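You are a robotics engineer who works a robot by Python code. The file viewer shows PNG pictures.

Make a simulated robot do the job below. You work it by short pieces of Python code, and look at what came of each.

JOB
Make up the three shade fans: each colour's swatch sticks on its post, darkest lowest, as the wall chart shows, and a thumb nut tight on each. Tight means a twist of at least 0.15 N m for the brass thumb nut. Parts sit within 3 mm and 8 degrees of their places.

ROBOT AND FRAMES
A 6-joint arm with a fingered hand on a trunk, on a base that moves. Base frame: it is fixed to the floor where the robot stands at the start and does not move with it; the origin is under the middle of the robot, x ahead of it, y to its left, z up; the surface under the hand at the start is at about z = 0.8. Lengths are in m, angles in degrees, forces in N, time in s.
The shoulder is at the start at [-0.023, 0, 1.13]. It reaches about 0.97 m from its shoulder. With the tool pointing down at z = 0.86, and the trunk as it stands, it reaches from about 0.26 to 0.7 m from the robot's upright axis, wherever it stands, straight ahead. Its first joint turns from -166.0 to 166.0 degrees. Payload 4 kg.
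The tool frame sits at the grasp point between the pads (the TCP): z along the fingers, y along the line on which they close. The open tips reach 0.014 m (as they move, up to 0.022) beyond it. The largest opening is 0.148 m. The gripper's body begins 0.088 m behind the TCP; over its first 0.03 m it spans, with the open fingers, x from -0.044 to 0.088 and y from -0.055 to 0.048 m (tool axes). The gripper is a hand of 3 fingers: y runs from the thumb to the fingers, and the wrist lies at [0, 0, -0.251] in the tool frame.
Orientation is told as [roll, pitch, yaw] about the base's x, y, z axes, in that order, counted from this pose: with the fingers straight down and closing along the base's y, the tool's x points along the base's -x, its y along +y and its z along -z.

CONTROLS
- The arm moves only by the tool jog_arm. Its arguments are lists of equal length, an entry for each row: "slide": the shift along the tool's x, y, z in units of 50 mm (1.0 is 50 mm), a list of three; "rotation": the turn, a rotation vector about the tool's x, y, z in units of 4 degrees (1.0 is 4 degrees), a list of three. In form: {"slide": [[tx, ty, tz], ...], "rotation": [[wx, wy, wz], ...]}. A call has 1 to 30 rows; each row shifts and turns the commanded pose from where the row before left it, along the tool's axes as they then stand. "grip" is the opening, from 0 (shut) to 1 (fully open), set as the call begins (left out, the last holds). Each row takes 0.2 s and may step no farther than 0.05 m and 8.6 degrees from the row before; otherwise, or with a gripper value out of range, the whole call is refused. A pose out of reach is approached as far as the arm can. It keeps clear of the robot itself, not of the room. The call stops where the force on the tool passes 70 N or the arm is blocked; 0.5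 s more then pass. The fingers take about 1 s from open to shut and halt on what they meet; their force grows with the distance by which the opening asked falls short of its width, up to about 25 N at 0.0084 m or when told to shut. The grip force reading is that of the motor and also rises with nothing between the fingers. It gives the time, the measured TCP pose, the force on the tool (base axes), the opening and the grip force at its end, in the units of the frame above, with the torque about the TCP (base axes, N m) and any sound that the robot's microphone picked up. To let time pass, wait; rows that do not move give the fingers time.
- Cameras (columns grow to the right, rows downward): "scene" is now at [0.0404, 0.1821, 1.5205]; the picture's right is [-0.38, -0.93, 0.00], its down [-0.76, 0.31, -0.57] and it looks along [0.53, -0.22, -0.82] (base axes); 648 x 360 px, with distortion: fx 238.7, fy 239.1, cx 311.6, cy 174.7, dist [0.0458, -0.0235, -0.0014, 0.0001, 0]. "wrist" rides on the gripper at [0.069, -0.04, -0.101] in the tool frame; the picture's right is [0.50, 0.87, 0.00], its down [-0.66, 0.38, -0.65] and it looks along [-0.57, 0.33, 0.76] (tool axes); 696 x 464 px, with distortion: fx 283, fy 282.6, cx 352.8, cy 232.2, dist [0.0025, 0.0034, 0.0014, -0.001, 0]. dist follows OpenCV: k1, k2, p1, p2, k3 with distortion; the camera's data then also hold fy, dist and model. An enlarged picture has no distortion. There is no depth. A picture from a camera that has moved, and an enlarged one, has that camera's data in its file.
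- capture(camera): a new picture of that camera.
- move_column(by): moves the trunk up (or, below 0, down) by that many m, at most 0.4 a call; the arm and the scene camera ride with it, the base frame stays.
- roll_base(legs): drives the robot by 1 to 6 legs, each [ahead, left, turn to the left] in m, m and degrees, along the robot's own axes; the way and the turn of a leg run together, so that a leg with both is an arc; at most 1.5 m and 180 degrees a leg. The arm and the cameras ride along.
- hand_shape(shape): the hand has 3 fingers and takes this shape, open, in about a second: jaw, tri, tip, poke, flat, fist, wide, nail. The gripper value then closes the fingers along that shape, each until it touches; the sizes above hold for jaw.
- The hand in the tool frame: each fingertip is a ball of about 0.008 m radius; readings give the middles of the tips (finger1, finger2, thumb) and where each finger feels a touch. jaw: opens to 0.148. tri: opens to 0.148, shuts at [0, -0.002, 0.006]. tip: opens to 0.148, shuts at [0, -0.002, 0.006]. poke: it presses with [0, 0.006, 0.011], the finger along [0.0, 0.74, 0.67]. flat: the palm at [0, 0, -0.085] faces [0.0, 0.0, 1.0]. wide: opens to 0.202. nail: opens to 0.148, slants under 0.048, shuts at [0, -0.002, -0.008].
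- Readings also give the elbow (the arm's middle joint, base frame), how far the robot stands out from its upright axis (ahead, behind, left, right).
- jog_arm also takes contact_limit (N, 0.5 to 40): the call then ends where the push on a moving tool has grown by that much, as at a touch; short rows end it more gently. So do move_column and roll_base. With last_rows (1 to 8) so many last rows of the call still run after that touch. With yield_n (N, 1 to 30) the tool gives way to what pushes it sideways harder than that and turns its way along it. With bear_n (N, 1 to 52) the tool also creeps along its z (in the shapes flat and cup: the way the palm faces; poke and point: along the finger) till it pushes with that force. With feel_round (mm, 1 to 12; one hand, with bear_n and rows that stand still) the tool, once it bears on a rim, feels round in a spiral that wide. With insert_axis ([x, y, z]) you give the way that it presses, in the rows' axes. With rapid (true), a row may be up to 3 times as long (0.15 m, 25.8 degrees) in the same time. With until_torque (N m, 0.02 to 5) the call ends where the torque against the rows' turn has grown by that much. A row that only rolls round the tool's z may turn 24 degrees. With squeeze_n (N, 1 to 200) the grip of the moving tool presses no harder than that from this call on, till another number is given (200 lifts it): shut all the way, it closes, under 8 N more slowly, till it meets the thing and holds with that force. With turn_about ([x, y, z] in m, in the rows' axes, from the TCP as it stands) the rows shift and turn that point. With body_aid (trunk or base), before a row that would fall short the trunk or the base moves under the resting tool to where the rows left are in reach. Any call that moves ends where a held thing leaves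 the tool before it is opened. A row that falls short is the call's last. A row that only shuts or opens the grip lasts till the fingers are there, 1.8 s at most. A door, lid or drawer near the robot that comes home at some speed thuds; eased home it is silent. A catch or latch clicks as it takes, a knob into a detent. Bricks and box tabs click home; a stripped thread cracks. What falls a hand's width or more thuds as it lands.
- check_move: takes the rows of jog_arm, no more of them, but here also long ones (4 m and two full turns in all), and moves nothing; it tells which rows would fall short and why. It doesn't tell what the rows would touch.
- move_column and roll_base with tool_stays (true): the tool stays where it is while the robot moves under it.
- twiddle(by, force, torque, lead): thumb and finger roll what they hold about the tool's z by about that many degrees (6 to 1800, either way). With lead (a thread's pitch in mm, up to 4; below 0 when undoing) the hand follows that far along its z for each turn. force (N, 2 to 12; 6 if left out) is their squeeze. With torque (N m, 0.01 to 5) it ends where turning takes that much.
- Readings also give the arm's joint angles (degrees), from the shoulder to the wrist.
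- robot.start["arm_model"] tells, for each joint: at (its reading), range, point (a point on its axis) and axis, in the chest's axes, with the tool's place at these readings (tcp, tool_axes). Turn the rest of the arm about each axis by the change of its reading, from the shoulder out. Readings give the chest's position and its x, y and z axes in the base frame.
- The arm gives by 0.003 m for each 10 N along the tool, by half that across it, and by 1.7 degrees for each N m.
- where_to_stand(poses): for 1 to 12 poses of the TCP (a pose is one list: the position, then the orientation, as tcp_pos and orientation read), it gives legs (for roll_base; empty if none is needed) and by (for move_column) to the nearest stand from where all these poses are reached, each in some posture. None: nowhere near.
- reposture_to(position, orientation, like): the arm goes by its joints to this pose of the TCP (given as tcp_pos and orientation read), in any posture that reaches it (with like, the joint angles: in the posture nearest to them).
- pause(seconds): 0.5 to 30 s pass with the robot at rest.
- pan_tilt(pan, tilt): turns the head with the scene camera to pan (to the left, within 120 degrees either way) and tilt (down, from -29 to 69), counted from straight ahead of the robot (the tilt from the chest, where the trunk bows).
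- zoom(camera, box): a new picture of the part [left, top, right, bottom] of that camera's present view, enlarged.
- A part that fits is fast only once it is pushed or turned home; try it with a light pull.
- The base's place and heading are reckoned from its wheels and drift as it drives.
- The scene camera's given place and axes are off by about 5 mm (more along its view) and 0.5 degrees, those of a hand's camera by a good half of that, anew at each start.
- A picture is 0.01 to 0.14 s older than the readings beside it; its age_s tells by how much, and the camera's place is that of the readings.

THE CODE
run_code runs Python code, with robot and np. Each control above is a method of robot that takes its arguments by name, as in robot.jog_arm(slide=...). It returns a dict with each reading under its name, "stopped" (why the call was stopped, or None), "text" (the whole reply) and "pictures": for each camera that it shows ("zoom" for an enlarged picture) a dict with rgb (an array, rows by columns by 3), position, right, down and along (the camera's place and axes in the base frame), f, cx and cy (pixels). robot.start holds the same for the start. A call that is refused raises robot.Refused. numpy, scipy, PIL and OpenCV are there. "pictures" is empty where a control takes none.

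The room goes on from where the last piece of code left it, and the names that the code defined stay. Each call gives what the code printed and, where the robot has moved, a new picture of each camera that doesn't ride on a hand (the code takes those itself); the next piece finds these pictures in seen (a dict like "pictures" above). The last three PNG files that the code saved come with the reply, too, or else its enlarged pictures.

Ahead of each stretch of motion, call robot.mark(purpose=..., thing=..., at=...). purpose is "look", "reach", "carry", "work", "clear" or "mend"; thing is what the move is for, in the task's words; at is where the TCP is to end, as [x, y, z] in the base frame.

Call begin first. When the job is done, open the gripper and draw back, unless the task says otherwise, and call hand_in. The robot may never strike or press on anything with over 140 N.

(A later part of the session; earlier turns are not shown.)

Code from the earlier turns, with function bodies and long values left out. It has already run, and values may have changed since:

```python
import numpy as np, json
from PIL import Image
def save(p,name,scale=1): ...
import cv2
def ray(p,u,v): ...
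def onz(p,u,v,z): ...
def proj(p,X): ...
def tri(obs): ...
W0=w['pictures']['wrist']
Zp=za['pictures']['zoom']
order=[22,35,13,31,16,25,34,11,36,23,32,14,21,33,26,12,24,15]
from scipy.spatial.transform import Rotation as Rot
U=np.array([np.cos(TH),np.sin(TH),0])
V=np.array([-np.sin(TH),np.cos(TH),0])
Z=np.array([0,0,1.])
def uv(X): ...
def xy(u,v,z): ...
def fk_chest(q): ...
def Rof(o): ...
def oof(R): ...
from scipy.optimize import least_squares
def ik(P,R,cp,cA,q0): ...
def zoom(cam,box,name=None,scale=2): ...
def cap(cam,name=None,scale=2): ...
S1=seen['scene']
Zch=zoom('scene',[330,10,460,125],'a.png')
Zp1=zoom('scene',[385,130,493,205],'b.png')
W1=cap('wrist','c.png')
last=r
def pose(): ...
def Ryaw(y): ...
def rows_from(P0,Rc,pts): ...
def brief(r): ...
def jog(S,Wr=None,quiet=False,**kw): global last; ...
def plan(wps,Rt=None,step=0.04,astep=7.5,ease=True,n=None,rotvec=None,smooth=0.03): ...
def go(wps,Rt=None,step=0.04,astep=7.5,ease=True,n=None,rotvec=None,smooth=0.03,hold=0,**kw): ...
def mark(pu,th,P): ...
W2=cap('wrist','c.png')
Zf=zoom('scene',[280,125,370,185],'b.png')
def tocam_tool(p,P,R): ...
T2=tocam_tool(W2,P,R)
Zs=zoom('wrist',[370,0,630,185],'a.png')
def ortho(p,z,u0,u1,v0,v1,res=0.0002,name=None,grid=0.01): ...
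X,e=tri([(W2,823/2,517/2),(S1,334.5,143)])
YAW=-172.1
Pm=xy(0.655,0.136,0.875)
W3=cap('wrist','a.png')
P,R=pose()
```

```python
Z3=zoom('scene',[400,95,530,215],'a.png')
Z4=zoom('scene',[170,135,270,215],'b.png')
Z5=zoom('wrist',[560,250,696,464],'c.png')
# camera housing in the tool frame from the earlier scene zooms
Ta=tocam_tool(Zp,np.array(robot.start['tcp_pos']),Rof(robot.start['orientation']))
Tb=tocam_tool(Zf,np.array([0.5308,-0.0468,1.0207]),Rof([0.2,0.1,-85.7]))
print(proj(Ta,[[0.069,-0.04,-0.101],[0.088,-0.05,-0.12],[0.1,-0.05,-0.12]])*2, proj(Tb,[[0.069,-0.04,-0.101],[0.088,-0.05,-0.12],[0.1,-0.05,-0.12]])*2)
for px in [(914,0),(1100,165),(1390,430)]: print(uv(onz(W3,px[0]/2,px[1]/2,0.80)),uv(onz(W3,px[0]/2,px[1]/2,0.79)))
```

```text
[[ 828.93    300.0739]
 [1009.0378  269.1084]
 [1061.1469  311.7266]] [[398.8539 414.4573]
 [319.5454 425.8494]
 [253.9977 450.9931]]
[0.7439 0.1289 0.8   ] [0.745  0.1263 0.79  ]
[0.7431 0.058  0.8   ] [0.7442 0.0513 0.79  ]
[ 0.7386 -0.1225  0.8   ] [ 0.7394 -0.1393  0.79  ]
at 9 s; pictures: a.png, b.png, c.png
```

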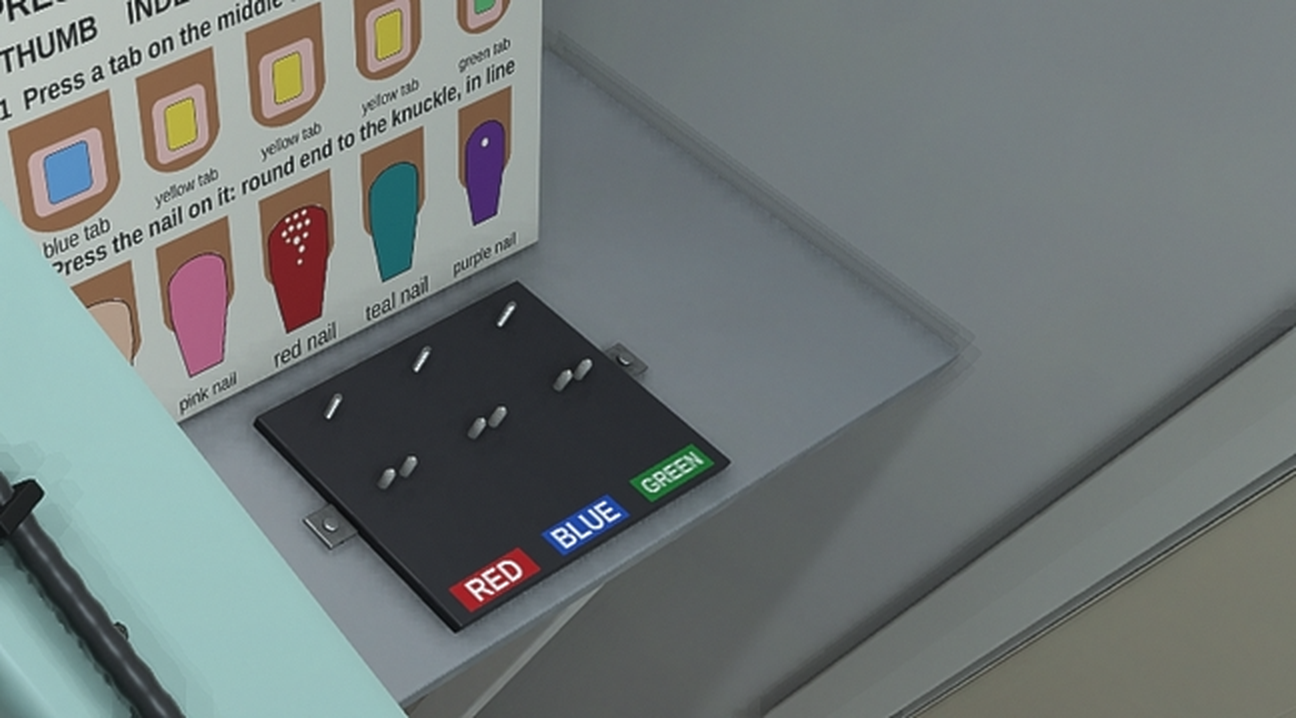

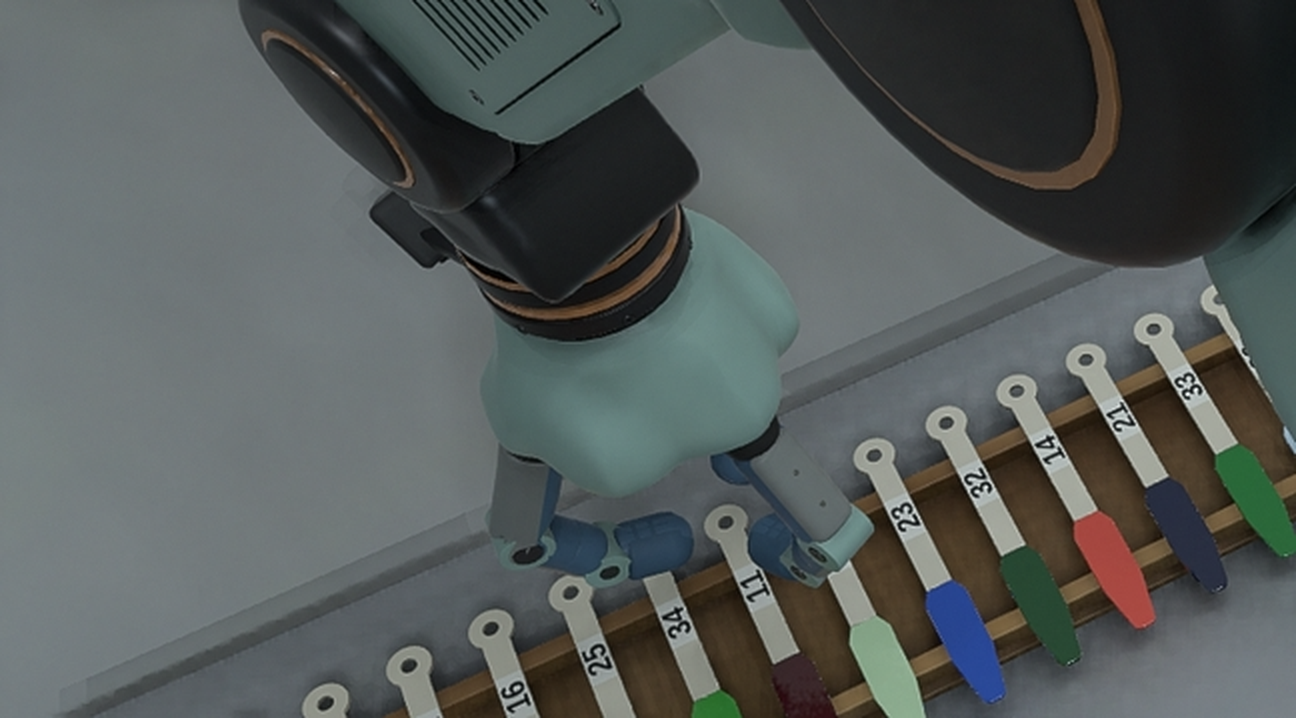

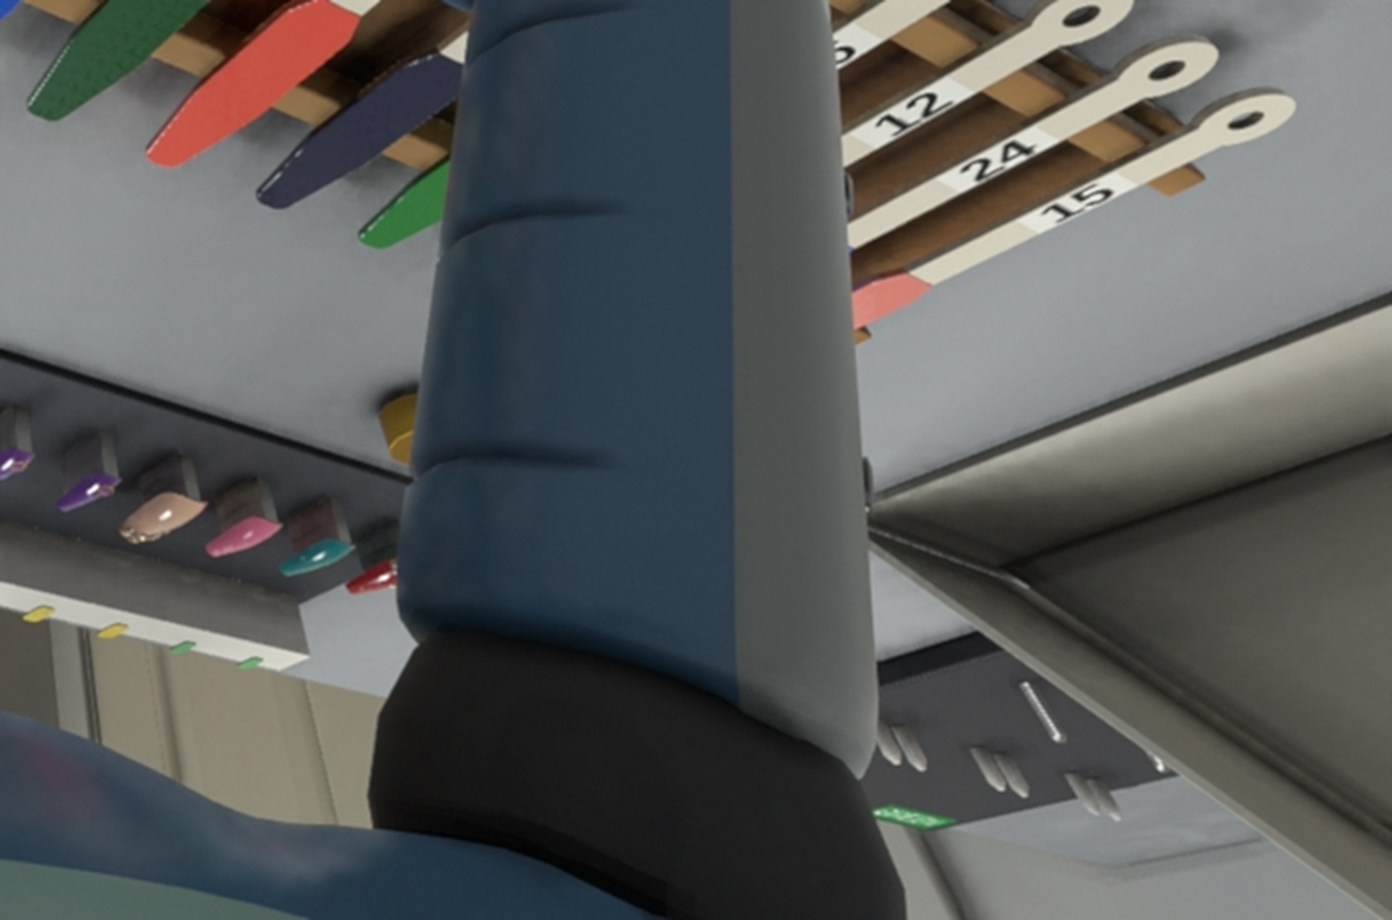

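```python
Z6=zoom('scene',[185,215,275,275],'a.png')
Z7=zoom('wrist',[0,130,300,370],'b.png')
Z8=zoom('scene',[95,240,215,360],'c.png')
Zr3=zoom('wrist',[230,0,530,200])
```

```text
at 9 s; pictures: a.png, b.png, c.png
```

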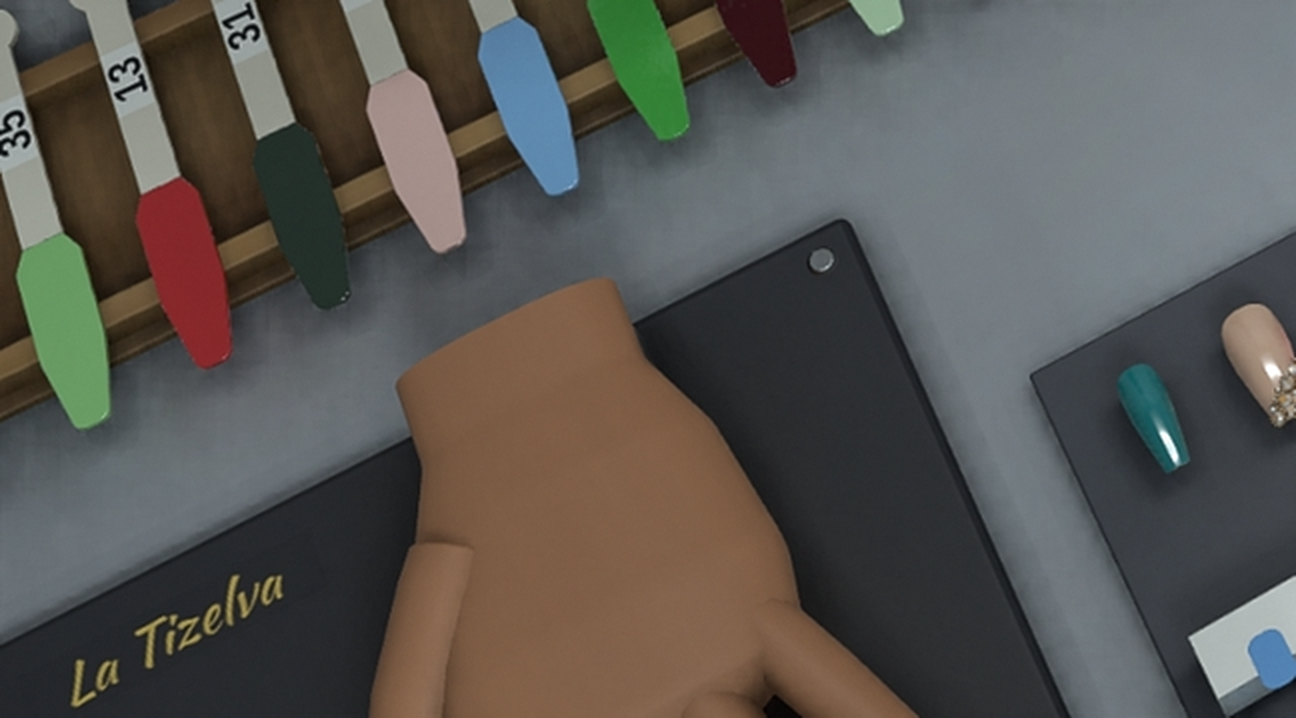

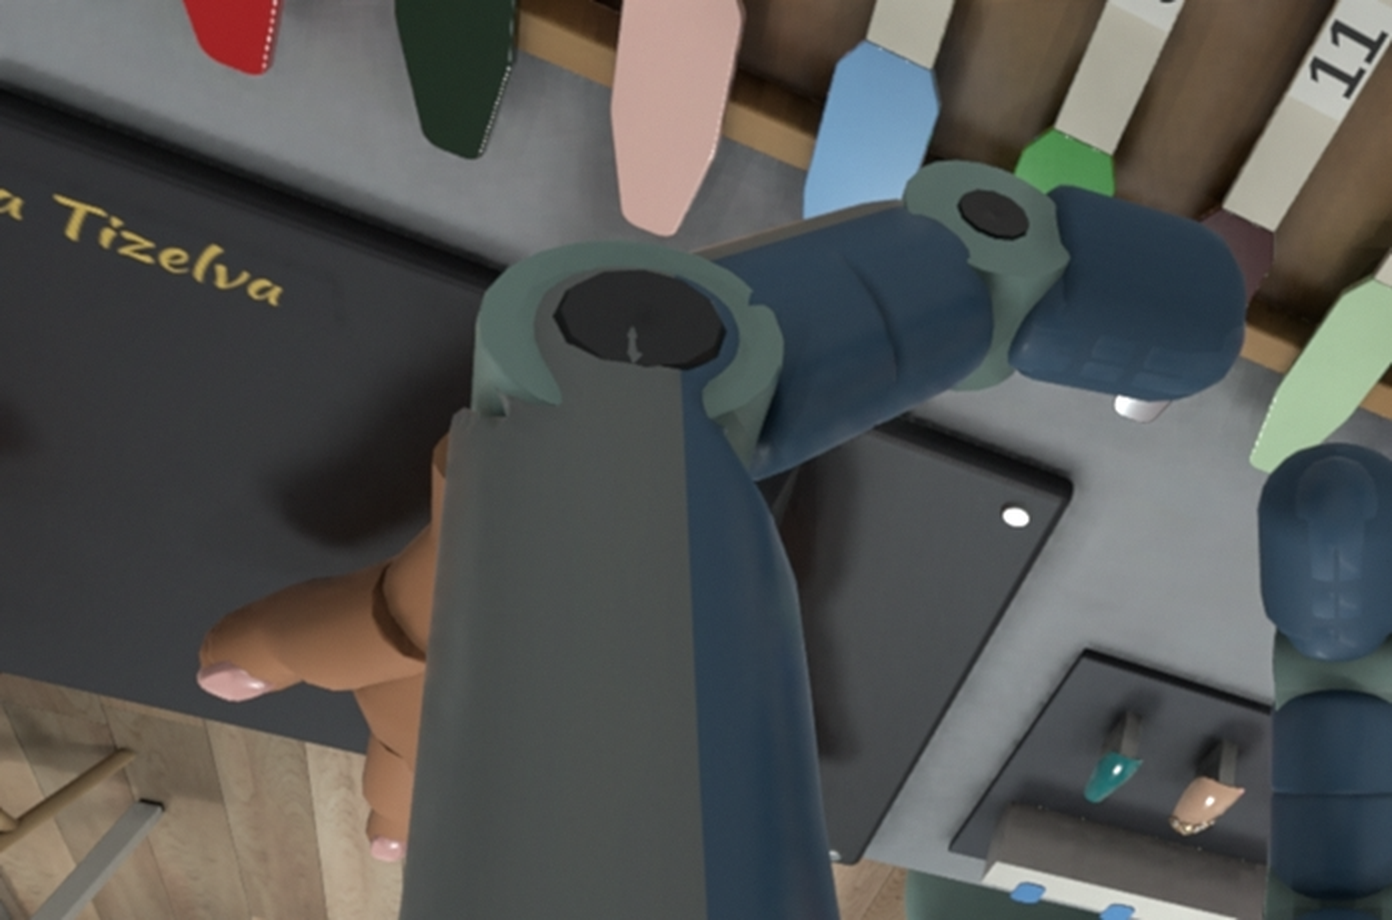

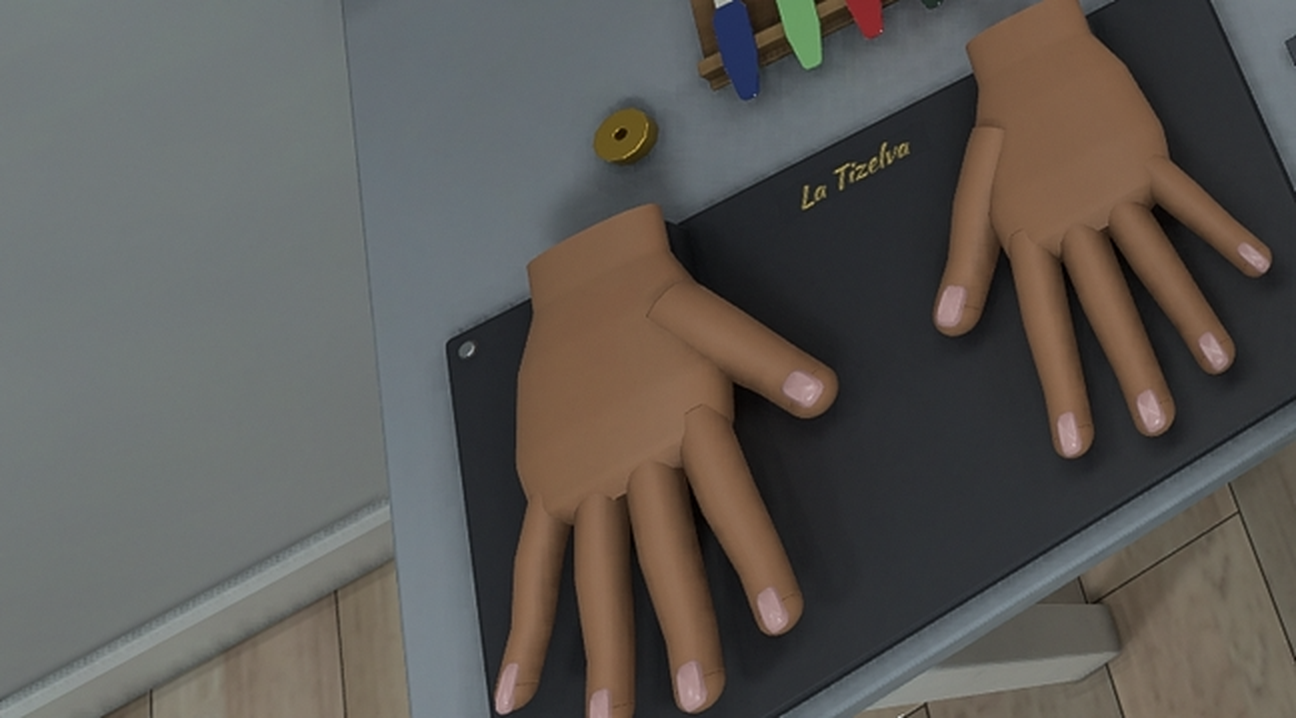

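```python
from scipy.ndimage import map_coordinates, gaussian_filter
def fproj(p,X):
    Xc=np.array(X,float)-p['position']; c=np.stack([Xc@p['right'],Xc@p['down'],Xc@p['along']],-1)
    x=c[...,0]/c[...,2]; y=c[...,1]/c[...,2]
    if 'dist' in p:
        k1,k2,p1,p2,k3=p['dist']; r2=x*x+y*y; k=1+k1*r2+k2*r2*r2
        x,y=x*k+2*p1*x*y+p2*(r2+2*x*x),y*k+p1*(r2+2*y*y)+2*p2*x*y
    return np.stack([x*p['f']+p['cx'],y*p.get('fy',p['f'])+p['cy']],-1)
def gray(p):
    if '_g' not in p: p['_g']=gaussian_filter(np.asarray(p['rgb'],float)@np.array([0.5,0.4,0.1]),0.6)
    return p['_g']
def samp(p,X):
    q=fproj(p,X); return map_coordinates(gray(p),[q[...,1],q[...,0]],order=1,mode='nearest')
def ringfit(p,C,search=0.004,ro=0.008,ri=0.0029):
    """centre of the ring's top face in the level plane through C"""
    a=np.linspace(0,2*np.pi,48,endpoint=False)
    D=np.cos(a)[:,None]*U+np.sin(a)[:,None]*V
    out=np.cos(a)>-0.7
    def score(c,e):
        so=(samp(p,c+D[out]*(ro-e))-samp(p,c+D[out]*(ro+e)))
        si=(samp(p,c+D*(ri+e))-samp(p,c+D*(ri-e)))
        return np.tanh(so/60).mean()+np.tanh(si/60).mean()
    best=np.array(C,float)
    for s,st,e in((search,0.0005,0.0008),(0.0006,0.0001,0.0004),(0.00012,0.00003,0.0003)):
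        g=np.arange(-s,s+1e-9,st); c0=best.copy(); bs=-9
        for du in g:
            for dv in g:
                c=c0+du*U+dv*V; sc=score(c,e)
                if sc>bs: bs,best=sc,c
    return best,bs
vk=lambda n: 0.139+0.03*(7-order.index(n))
obs=[]
for nm,pic,ns in (('W1',W1,[15,24,12,26,33,21]),('Zs',Zs,[24,12,26,33,21]),('W2',W2,[24,12,26,33,21,14]),('Zr3',Zr3,[25,34,11,36,23,32]),('W3',W3,[25,34,11,36,23,32,33,26,12,24,15])):
    for n in ns:
        c,s=ringfit(pic,xy(0.697,vk(n),0.817),search=0.006)
        print(nm,n,uv(c)-[0.697,vk(n),0.817],round(s,2)); obs.append((nm,pic,n,fproj(pic,c),s))
```

```text
W1 15 [ 0.0017 -0.0008  0.    ] 0.2
W1 24 [ 0.0014 -0.0011  0.    ] 0.2
W1 12 [ 0.0012 -0.0013  0.    ] 0.2
W1 26 [ 0.0013 -0.0017  0.    ] 0.18
W1 33 [ 0.0011 -0.002   0.    ] 0.19
W1 21 [ 0.0004 -0.0022  0.    ] 0.19
Zs 24 [-0.0001  0.0002  0.    ] 1.27
Zs 12 [0. 0. 0.] 1.35
Zs 26 [ 0.0002 -0.0001  0.    ] 1.41
Zs 33 [ 0.0003 -0.0002  0.    ] 1.49
Zs 21 [ 0.0004 -0.0002  0.    ] 1.56
W2 24 [-0.0007  0.0005  0.    ] 0.48
W2 12 [-0.0005  0.0002  0.    ] 0.52
W2 26 [-0.0004  0.0001  0.    ] 0.58
W2 33 [-0.0003 -0.0001  0.    ] 0.64
W2 21 [-0.0001 -0.0002  0.    ] 0.72
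W2 14 [ 0.0002 -0.0001  0.    ] 0.8
Zr3 25 [-0.0035  0.0015  0.    ] 1.81
Zr3 34 [-0.0033  0.0016  0.    ] 1.83
Zr3 11 [-0.0033  0.0017  0.    ] 1.6
Zr3 36 [-0.0032  0.0017  0.    ] 1.69
Zr3 23 [-0.003   0.0018  0.    ] 1.78
Zr3 32 [-0.0028  0.0019  0.    ] 1.75
W3 25 [-0.0035  0.0016  0.    ] 1.45
W3 34 [-0.0034  0.0017  0.    ] 1.36
W3 11 [-0.0032  0.0019  0.    ] 1.03
W3 36 [-0.0031  0.0019  0.    ] 1.11
W3 23 [-0.0029  0.0021  0.    ] 1.14
W3 32 [-0.0027  0.0022  0.    ] 1.05
W3 33 [-0.0021  0.0026  0.    ] 0.92
W3 26 [-0.0019  0.0029  0.    ] 0.85
W3 12 [-0.0018  0.0031  0.    ] 0.83
W3 24 [-0.0016  0.0034  0.    ] 0.79
W3 15 [-0.0015  0.0036  0.    ] 0.61
at 9 s; pictures: none, as the robot has not moved
```

```python
Rn=np.array([[0.50,0.866,0.0],[-0.6555,0.3785,-0.6535],[-0.566,0.327,0.757]]).T  # camera axes in tool frame (columns)
u_,_,vt=np.linalg.svd(Rn); Rn=u_@vt
def corr(p,h):
    """h: shift (tool axes, m), turn (tool axes, deg), pixel offset"""
    Rc=np.stack([p['right'],p['down'],p['along']],1); u_,_,vt=np.linalg.svd(Rc); Rc=u_@vt
    Rt=Rc@Rn.T
    q=dict(p); q['position']=np.array(p['position'])+Rt@np.array(h[:3])
    R2=Rt@Rot.from_rotvec(np.radians(h[3:6])).as_matrix()@Rn
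    q['right'],q['down'],q['along']=R2.T
    q['cx']=p['cx']+h[6]; q['cy']=p['cy']+h[7]
    q['Rt']=Rt; q['raw']=np.array(p['position'])
    return q
def res(x,show=False):
    h=np.r_[x[0],x[1],0,x[2:5],x[5],x[6]]; u0,v0,th,z=x[7:11]
    r=[]
    for nm,pic,n,px,s in obs:
        k=vk(n)-0.139
        X=xy(u0-k*np.sin(np.radians(th)),v0+k*np.cos(np.radians(th)),z)
        e=(fproj(corr(pic,h),X)-px)*(1 if nm[0]=='Z' else 1.5)*(0.4 if nm=='W1' else 1)
        r+=list(e)
        if show: print(nm,n,e.round(2))
    r+=list(x[:2]/0.003*0.3)+list(x[2:5]/0.3*0.3)
    return np.array(r)
s=least_squares(res,[0,0,0,0,0,0,0,0.697,0.139,0,0.817],x_scale=[1e-3]*2+[.1]*5+[1e-3]*2+[.1,1e-3])
print(s.x,np.sqrt(np.mean(s.fun**2))); _=res(s.x,True)
print(np.sqrt(np.diag(np.linalg.inv(s.jac.T@s.jac)))*0.3)
```

```text
[ 0.0031 -0.0005 -0.0422 -0.3373 -0.1706 -0.3885 -0.5216  0.696   0.1407  0.4644  0.8169] 0.21034990701865616
W1 15 [-0.03 -0.36]
W1 24 [-0.   -0.31]
W1 12 [-0.  -0.3]
W1 26 [ 0.1  -0.33]
W1 33 [ 0.11 -0.31]
W1 21 [ 0.03 -0.21]
Zs 24 [0.36 0.51]
Zs 12 [0.25 0.3 ]
Zs 26 [0.08 0.08]
Zs 33 [-0.11 -0.12]
Zs 21 [-0.33 -0.38]
W2 24 [0.17 0.38]
W2 12 [0.21 0.2 ]
W2 26 [-0.01  0.25]
W2 33 [ 0.08 -0.06]
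W2 21 [-0.03 -0.16]
W2 14 [-0.36 -0.37]
Zr3 25 [-0.25  0.05]
Zr3 34 [-0.03  0.37]
Zr3 11 [0.23 0.06]
Zr3 36 [ 0.13 -0.36]
Zr3 23 [ 0.06 -0.17]
Zr3 32 [-0.04 -0.17]
W3 25 [-0.08 -0.14]
W3 34 [ 0.05 -0.06]
W3 11 [0.08 0.1 ]
W3 36 [ 0.06 -0.13]
W3 23 [ 0.12 -0.16]
W3 32 [ 0.11 -0.04]
W3 33 [-0.26  0.09]
W3 26 [-0.28  0.26]
W3 12 [-0.2   0.17]
W3 24 [-0.09  0.17]
W3 15 [0.07 0.1 ]
[0.0005 0.0002 0.0293 0.0653 0.0855 0.1166 0.1148 0.0004 0.0001 0.0825 0.0001]
at 9 s; pictures: none, as the robot has not moved
```

```python
H=np.r_[s.x[0],s.x[1],0,s.x[2:5],-0.5,-0.5]
RACK=s.x[7:11].copy()
TC=np.array([0.0689,-0.0393,-0.103])
LOG=[]
def campose(pic=None):
    """tool pose from the wrist camera's own data (steadier than the TCP reading)"""
    if pic is None: pic=robot.capture(camera='wrist')['pictures']['wrist']
    q=corr(pic,H); Rt=q['Rt']
    LOG.append(Rt.T@(q['raw']-np.array(last['tcp_pos'])))
    return q['raw']-Rt@TC,Rt
pose=campose
def ringpos(n):
    k=vk(n)-0.139; th=np.radians(RACK[2])
    return xy(RACK[0]-k*np.sin(th),RACK[1]+k*np.cos(th),RACK[3])
def wz(X,half=60,name=None,scale=2):
    """enlarged wrist picture round the point X"""
    w=corr(robot.capture(camera='wrist')['pictures']['wrist'],H)
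    c=fproj(w,X); hw=half; hh=half*464/696
    x0=np.clip(c[0]-hw,0,696-2*hw); y0=np.clip(c[1]-hh,0,464-2*hh)
    return corr(zoom('wrist',[x0,y0,x0+2*hw,y0+2*hh],name,scale),H)
zc3=corr(Zr3,H)
_=ortho(zc3,RACK[3],0.62,0.72,0.07,0.2,res=0.0001,name='b.png')
YAW=-172.1+0.3
RG=Ryaw(YAW)
S0=0.0245; Y0=-0.0035
def grip_pose(ring,z): 
    P=ring-RG@np.array([S0,Y0,0]); P[2]=z; return P
Pg=grip_pose(ringpos(11),0.825)
mark('reach','swatch stick 11',Pg)
go([Pg+[0,0,0.012],Pg],RG,step=0.02)
P,R=pose(); print(uv(P),uv(Pg),oof(R),LOG)
Za=wz(P+R@[0.005,0,0],120,'a.png')
```

```text
t 10.3 uvz [0.6711 0.1361 0.8239] ori [0.2, -0.1, -171.7] F [-0.3, -0.6, 0.0] T [0.01, 0.01, 0.03] gap 0.025 gf 0.2 stop None
   tips [[0.0177, 0.0101, -0.0078], [-0.0183, 0.0106, -0.008], [0.0001, -0.0207, -0.0078]] {"joints allow a turn about the tool's z of": [50.0, -280.0]}
[0.6727 0.1377 0.8231] [0.6715 0.1371 0.825 ] [   0.1428   -0.0088 -171.6807] [array([ 0.0699, -0.0394, -0.1037]), array([ 0.0706, -0.041 , -0.1022])]
at 10 s; pictures: scene, b.png, a.png
```

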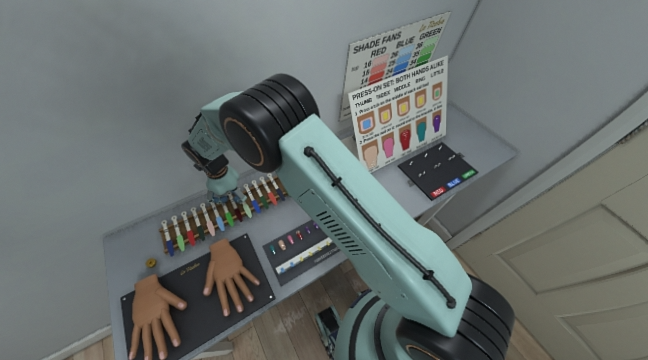

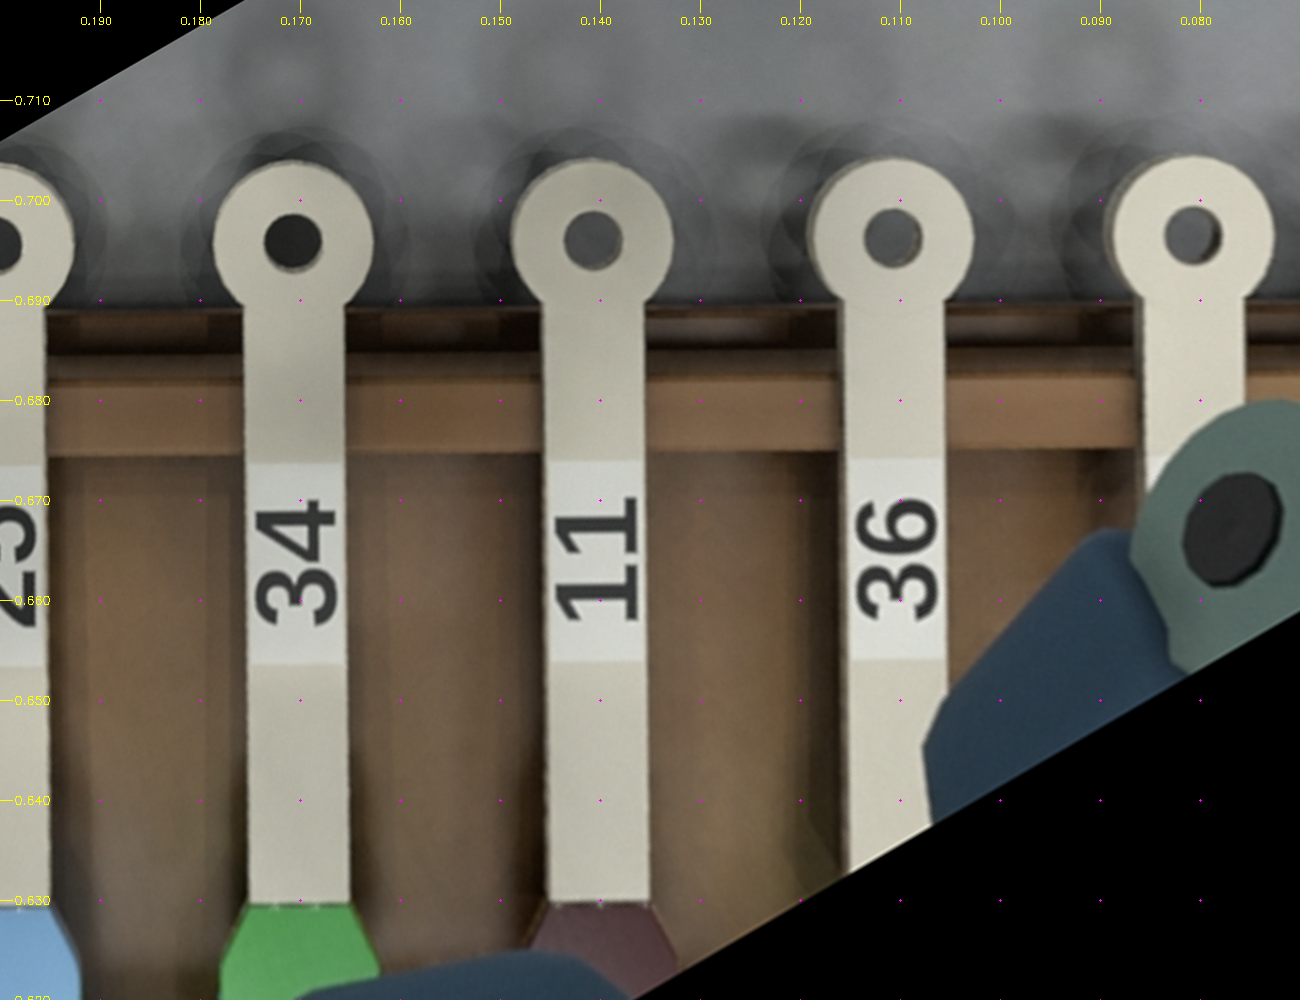

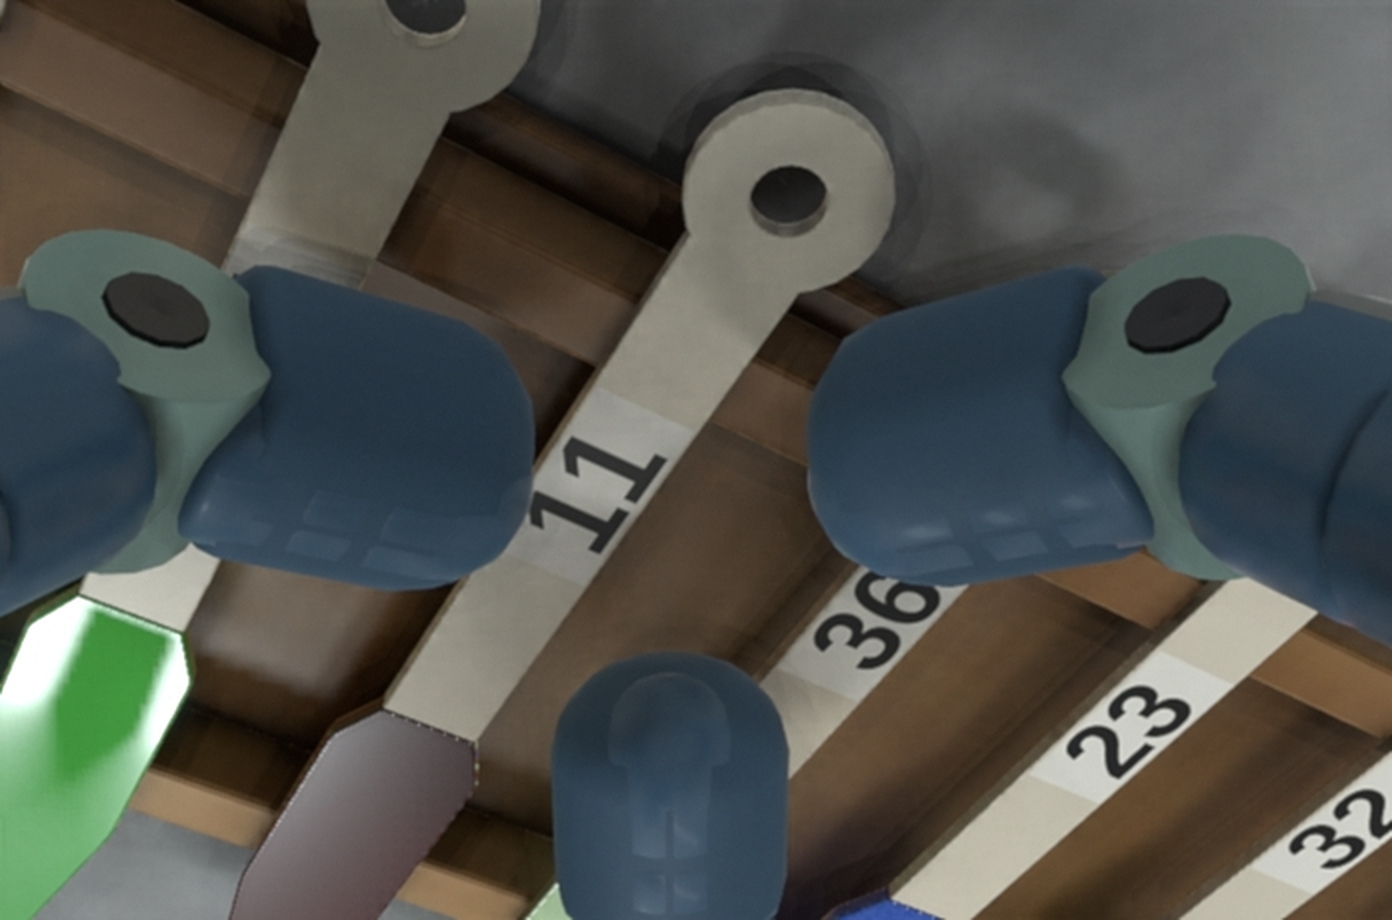

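```python
c,sc=ringfit(Za,ringpos(11)); print(uv(c),uv(ringpos(11)),sc, R.T@(c-P))
Zw=wz(P+R@[0.02,0.02,0],190)
for n in (34,11,36):
    c,sc=ringfit(Zw,ringpos(n)); print(n,uv(c)-uv(ringpos(n)),sc)
def overlay(pic,P,R,name,extra=()):
    im=cv2.resize(np.ascontiguousarray(pic['rgb']),None,fx=2,fy=2,interpolation=cv2.INTER_CUBIC)
    for t in last['fingertips']:
        X=P+R@np.array(t); d=X-pic['position']; d/=np.linalg.norm(d)
        e1=np.cross(d,[0,0,1.]); e1/=np.linalg.norm(e1); e2=np.cross(d,e1)
        a=np.linspace(0,2*np.pi,60)
        q=(fproj(pic,X+0.008*(np.cos(a)[:,None]*e1+np.sin(a)[:,None]*e2))+0.5)*2-0.5
        cv2.polylines(im,[np.round(q*16).astype(np.int32)],True,(255,255,0),1,cv2.LINE_AA,4)
    for X in extra:
        q=(fproj(pic,X)+0.5)*2-0.5
        if q.ndim==1: cv2.drawMarker(im,tuple(np.round(q).astype(int).tolist()),(255,0,0),cv2.MARKER_CROSS,14,1)
        else: cv2.polylines(im,[np.round(q*16).astype(np.int32)],False,(255,0,0),1,cv2.LINE_AA,4)
    Image.fromarray(im).save(name)
overlay(Za,P,R,'a.png',[ringpos(11)])
Z4=zoom('scene',[190,170,260,220],'b.png')
```

```text
[0.6979 0.1421 0.8169] [0.696  0.1407 0.8169] 1.3590585922113951 [ 0.0251 -0.0042  0.0062]
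34 [0.0023 0.001  0.    ] 1.0404509156849842
11 [0.0019 0.0013 0.    ] 1.3378571662728236
36 [-0.0046 -0.0022  0.    ] 0.13098489512074268
at 10 s; pictures: a.png, b.png
```

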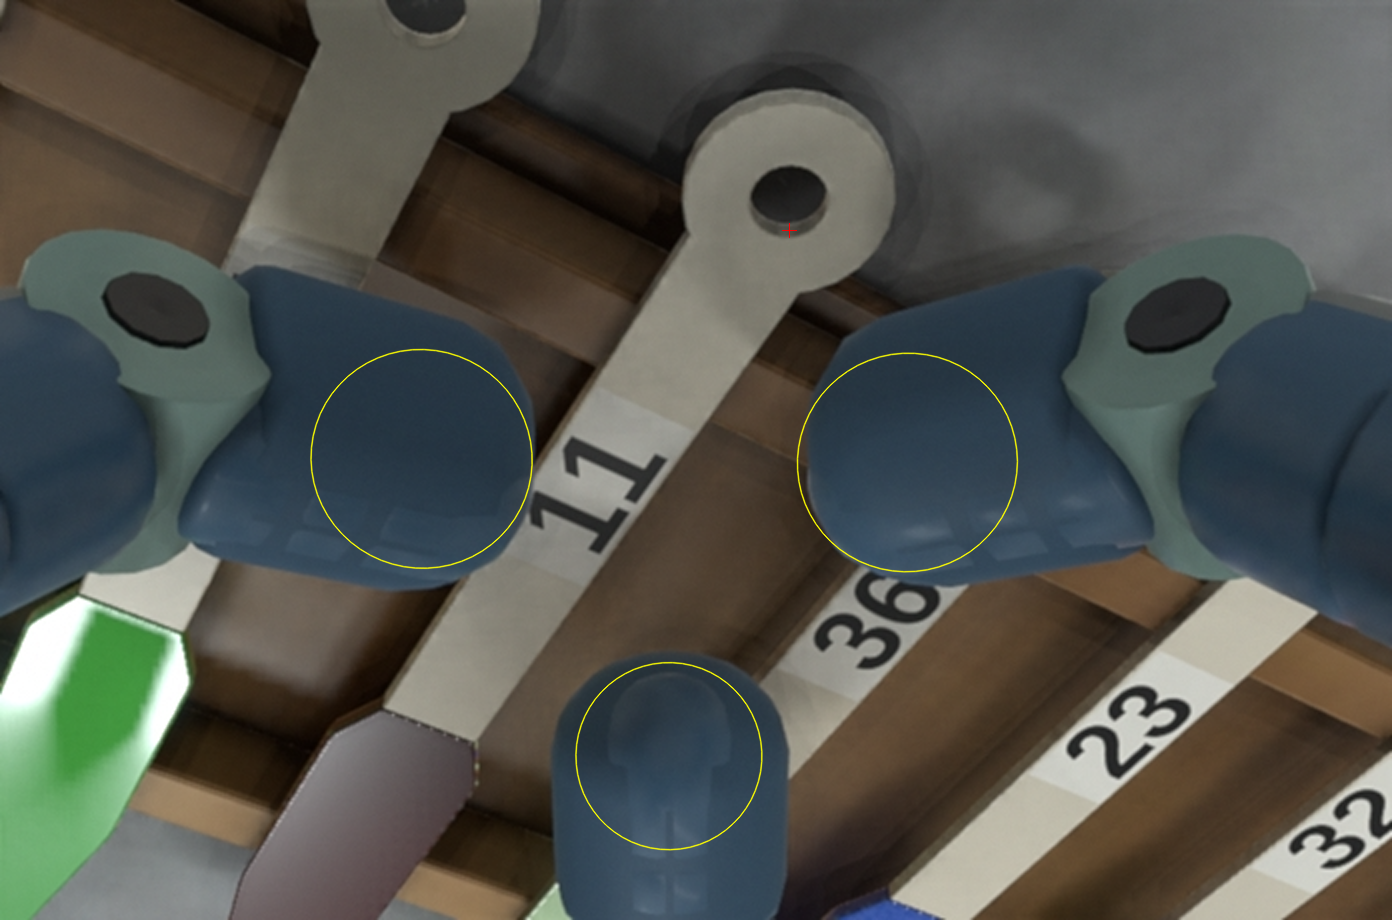

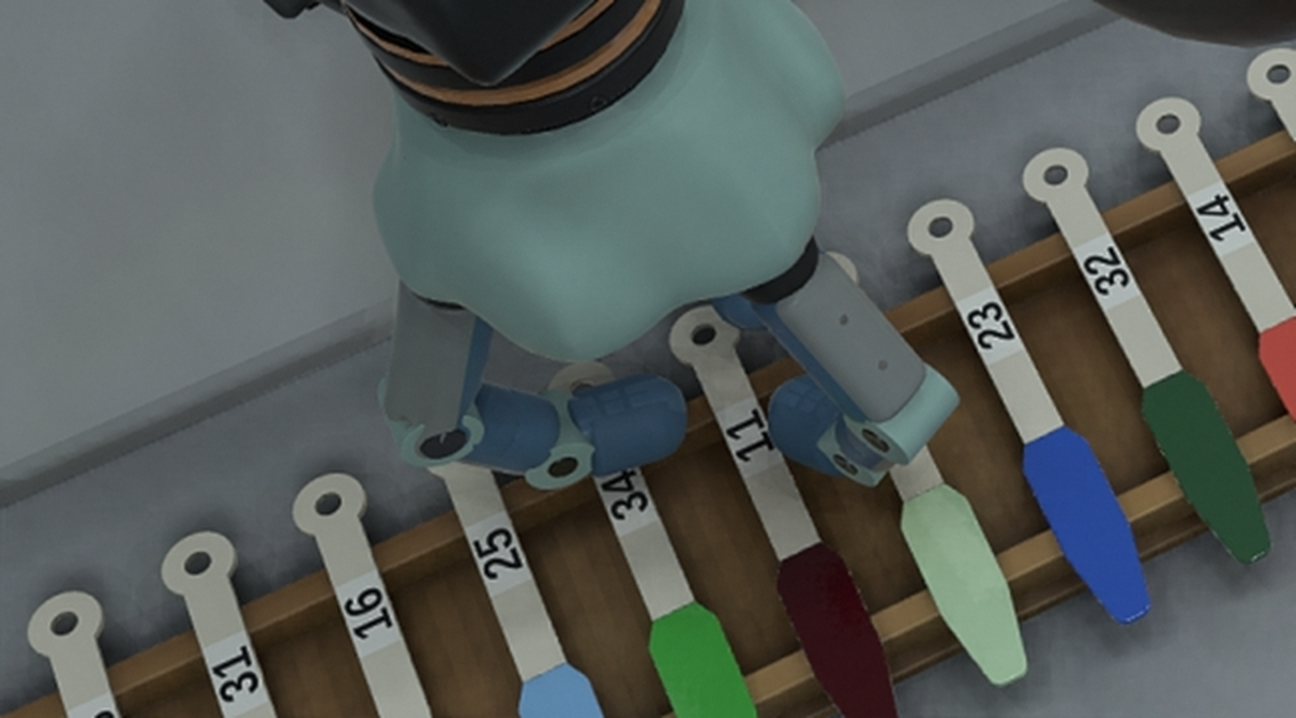

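```python
TCAM=TC+H[:3]; RCAM=Rot.from_rotvec(np.radians(H[3:6])).as_matrix()@Rn
def tool_pic(p):
    q={k:p[k] for k in p if k in('rgb','f','fy','dist')}
    q['cx']=p['cx']-0.5; q['cy']=p['cy']-0.5; q['position']=TCAM.copy(); q['right'],q['down'],q['along']=RCAM.T
    return q
def at_pose(q,P,R):
    o=dict(q); o['position']=P+R@q['position']
    for k in('right','down','along'): o[k]=R@q[k]
    return o
WRAW=tool_pic(W3)
def tz(Xt,half=60,name=None,scale=2):
    c=fproj(WRAW,Xt); hw=half; hh=half*464/696
    x0=np.clip(c[0]-hw,0,696-2*hw); y0=np.clip(c[1]-hh,0,464-2*hh)
    return tool_pic(zoom('wrist',[x0,y0,x0+2*hw,y0+2*hh],name,scale))
mark('reach','swatch stick 11',[*Pg[:2],0.815])
r=jog([[0,0,0.003/0.05]]+[[0,0,0.0008/0.05]]*9,contact_limit=1.5)
print(r['text'])
Ta=tz([0.005,0,0],120,'a.png')
```

```text
t 12.6 uvz [0.6709 0.1356 0.8147] ori [0.2, 0.0, -171.7] F [0.4, -0.1, 1.4] T [-0.01, 0.0, 0.01] gap 0.025 gf 0.0 stop None
   tips [[0.0177, 0.0101, -0.0078], [-0.0183, 0.0106, -0.008], [0.0001, -0.0207, -0.0078]] {"joints allow a turn about the tool's z of": [50.0, -280.0]}
time: 12.6
tcp_pos: [0.6459, 0.2265, 0.8147]
orientation: [0.2, 0.0, -171.7]
force: [0.4, -0.1, 1.4]
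ft_torque: [-0.01, 0.0, 0.01]
finger_gap: 0.025
gripper_force: 0.0
shape: nail
fingertips: [[0.0177, 0.0101, -0.0078], [-0.0183, 0.0106, -0.008], [0.0001, -0.0207, -0.0078]]
joint angles: [-28.5, 51.3, 0.0, 80.3, -5.5, 42.1, 114.2]
elbow: [0.4229, 0.0916, 1.2974]
joints allow a turn about the tool's z of: [50.0, -280.0]
trunk travel left (down, up): [-0.279, 0.038]
robot x, y, heading: [0.1498, -0.0571, 0.1]
stands out: [0.588, 0.275, 0.358, 0.26]
chest position: [0.0941, -0.0598, 1.1337]
chest axes: [[0.9918, 0.0017, -0.128], [-0.0018, 1.0, 0.0], [0.128, 0.0002, 0.9918]]
head pan, tilt: [-22.2, 55.3]
at 13 s; pictures: scene, a.png
```

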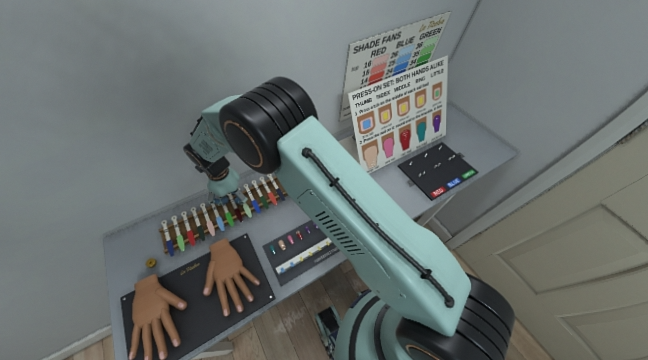

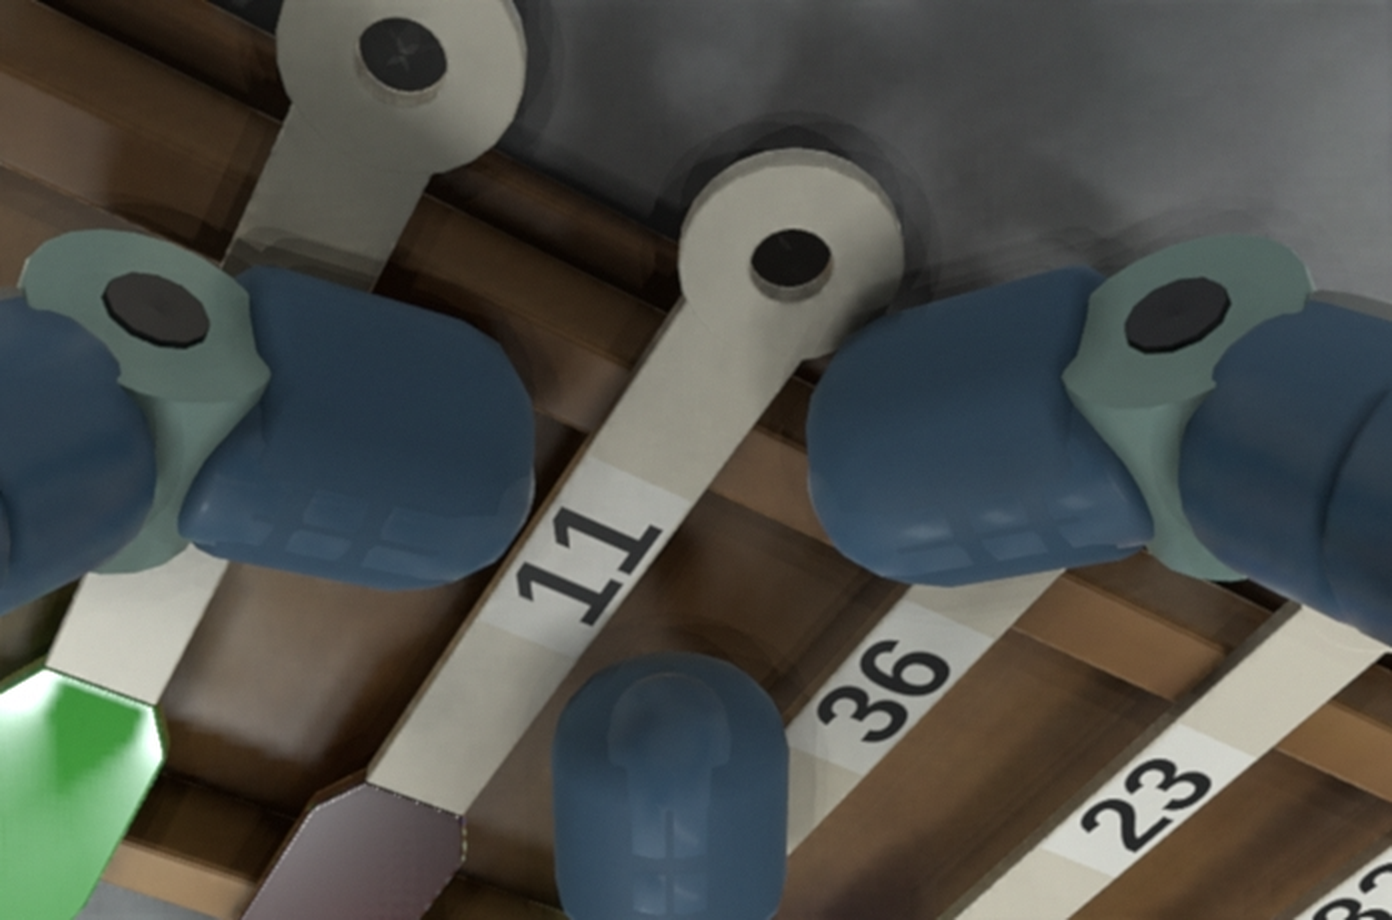

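```python
# stick outline (top face) in stick axes: x toward the ring, origin at the hole
def stick_model(smax=0.064):
    pts=[];nrm=[];kind=[]
    for a in np.linspace(-2.3,2.3,40): d=np.array([np.cos(a),np.sin(a),0]); pts.append(d*0.008); nrm.append(d); kind.append(0)
    for a in np.linspace(0,2*np.pi,24,endpoint=False): d=np.array([np.cos(a),np.sin(a),0]); pts.append(d*0.003); nrm.append(-d); kind.append(1)
    for s_ in np.arange(0.009,smax,0.0015):
        for sg in(-1,1): pts.append([-s_,sg*0.005,0]); nrm.append([0,sg,0]); kind.append(2)
    for y in np.linspace(-0.0035,0.0035,8):
        pts.append([-0.066,y,0]); nrm.append([-1,0,0]); kind.append(3)
        pts.append([-0.022,y,0]); nrm.append([1,0,0]); kind.append(4)
        pts.append([-0.042,y,0]); nrm.append([-1,0,0]); kind.append(4)
    return np.array(pts,float),np.array(nrm,float),np.array(kind)
SP,SN,SK=stick_model()
def stickR(x): return Rot.from_euler('zyx',x[3:6],degrees=True).as_matrix()
def rgbs(p):
    if '_c' not in p: p['_c']=[gaussian_filter(np.asarray(p['rgb'],float)[...,k],0.7) for k in range(3)]
    return p['_c']
def fitstick(p,x0,name=None,free=(0,1,2,3,4,5),rng=(0.003,0.0012,0.0006,0.0004,0.0003),prior=2.0):
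    x=np.array(x0,float); free=list(free); G=gray(p); C=rgbs(p)
    for rg in rng:
        R_=stickR(x); X=SP@R_.T+x[:3]; N=SN@R_.T
        t=np.linspace(-rg-0.0004,rg+0.0004,81); dt=t[1]-t[0]
        Q=fproj(p,X[:,None,:]+t[None,:,None]*N[:,None,:])
        I=map_coordinates(G,[Q[...,1],Q[...,0]],order=1,mode='nearest')
        k=max(1,int(round(0.00012/dt)))
        g=np.zeros_like(I); g[:,k:-k]=I[:,:-2*k]-I[:,2*k:]
        g[SK==3]=np.abs(g[SK==3])
        g[:,np.abs(t)>rg]=0
        gw=g*np.exp(-0.5*(t/rg)**2)
        j=np.clip(gw.argmax(1),1,79); ii=np.arange(len(j))
        a,b,c=g[ii,j-1],g[ii,j],g[ii,j+1]; den=a-2*b+c
        off=np.where(den<-1e-6,0.5*(a-c)/np.where(den<-1e-6,den,-1),0).clip(-1,1)
        tt=t[j]+off*dt
        qi=fproj(p,X+(tt-0.0006)[:,None]*N)
        col=np.stack([map_coordinates(c_,[qi[:,1],qi[:,0]],order=1,mode='nearest') for c_ in C],1)
        hh,ww=G.shape
        ok=(b>np.where(SK==4,2.5,4))&(col[:,0]>col[:,2]*0.93)&(col[:,0]<col[:,2]*1.3)&(col[:,1]>55)&(qi[:,0]>2)&(qi[:,0]<ww-3)&(qi[:,1]>2)&(qi[:,1]<hh-3)
        tgt=fproj(p,X+tt[:,None]*N); n2=fproj(p,X+(tt+1e-4)[:,None]*N)-tgt
        T_=np.cross(N,R_[:,2]); t2=fproj(p,X+tt[:,None]*N+1e-4*T_)-tgt; t2/=np.linalg.norm(t2,axis=1)[:,None]
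        nn=np.stack([t2[:,1],-t2[:,0]],1); sc=np.abs((n2*nn).sum(1))/0.1   # px per mm
        def f(y):
            xx=x.copy(); xx[free]=y
            e=(((fproj(p,SP@stickR(xx).T+xx[:3])-tgt)*nn).sum(1)/sc)[ok]
            return np.r_[e,(xx[4:6]-np.array(x0)[4:6])/prior*0.05]
        s_=least_squares(f,x[free],loss='cauchy',f_scale=max(0.06,rg*1000/6),x_scale=np.array([1e-3]*3+[1,1,1])[free])
        x[free]=s_.x
    e=s_.fun[:-2]
    if name:
        im=cv2.resize(np.ascontiguousarray(p['rgb']),None,fx=2,fy=2,interpolation=cv2.INTER_CUBIC)
        q=(fproj(p,SP@stickR(x).T+x[:3])+0.5)*2-0.5
        for qq,o in zip(q,ok): cv2.circle(im,(int(round(qq[0]*16)),int(round(qq[1]*16))),20,(255,0,0) if o else (0,0,255),-1,cv2.LINE_AA,4)
        Image.fromarray(im).save(name)
    return x,int((np.abs(e)<0.1).sum()),float(np.median(np.abs(e)))
Tprev=tool_pic({**Za,'cx':Za['cx']+0.5,'cy':Za['cy']+0.5})
print(fitstick(Tprev,[0.025,-0.004,0.007,0,0,0]))
print(fitstick(Ta,[0.025,-0.004,-0.003,0,0,0],'a.png'))
print(fitstick(Ta,[0.025,-0.004,-0.003,0,0,0],free=(0,1,2,3)))
print(fitstick(Tprev,[0.025,-0.004,0.007,0,0,0],free=(0,1,2,3)))
_l=last; last=robot.start; overlay(tool_pic(W0),np.zeros(3),np.eye(3),'b.png'); last=_l
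```

```text
(array([ 0.0244, -0.0036,  0.008 , -0.0461,  0.0133,  1.333 ]), 130, 0.043376166414198176)
(array([ 0.0242, -0.0038, -0.0014, -0.0802, -0.0765,  1.9988]), 146, 0.040576326080386346)
(array([ 0.0242, -0.0038, -0.0015, -0.0014,  0.    ,  0.    ]), 120, 0.053362545711019435)
(array([ 0.0243, -0.0036,  0.0081, -0.014 ,  0.    ,  0.    ]), 129, 0.04530277838480786)
at 13 s; pictures: a.png, b.png
```

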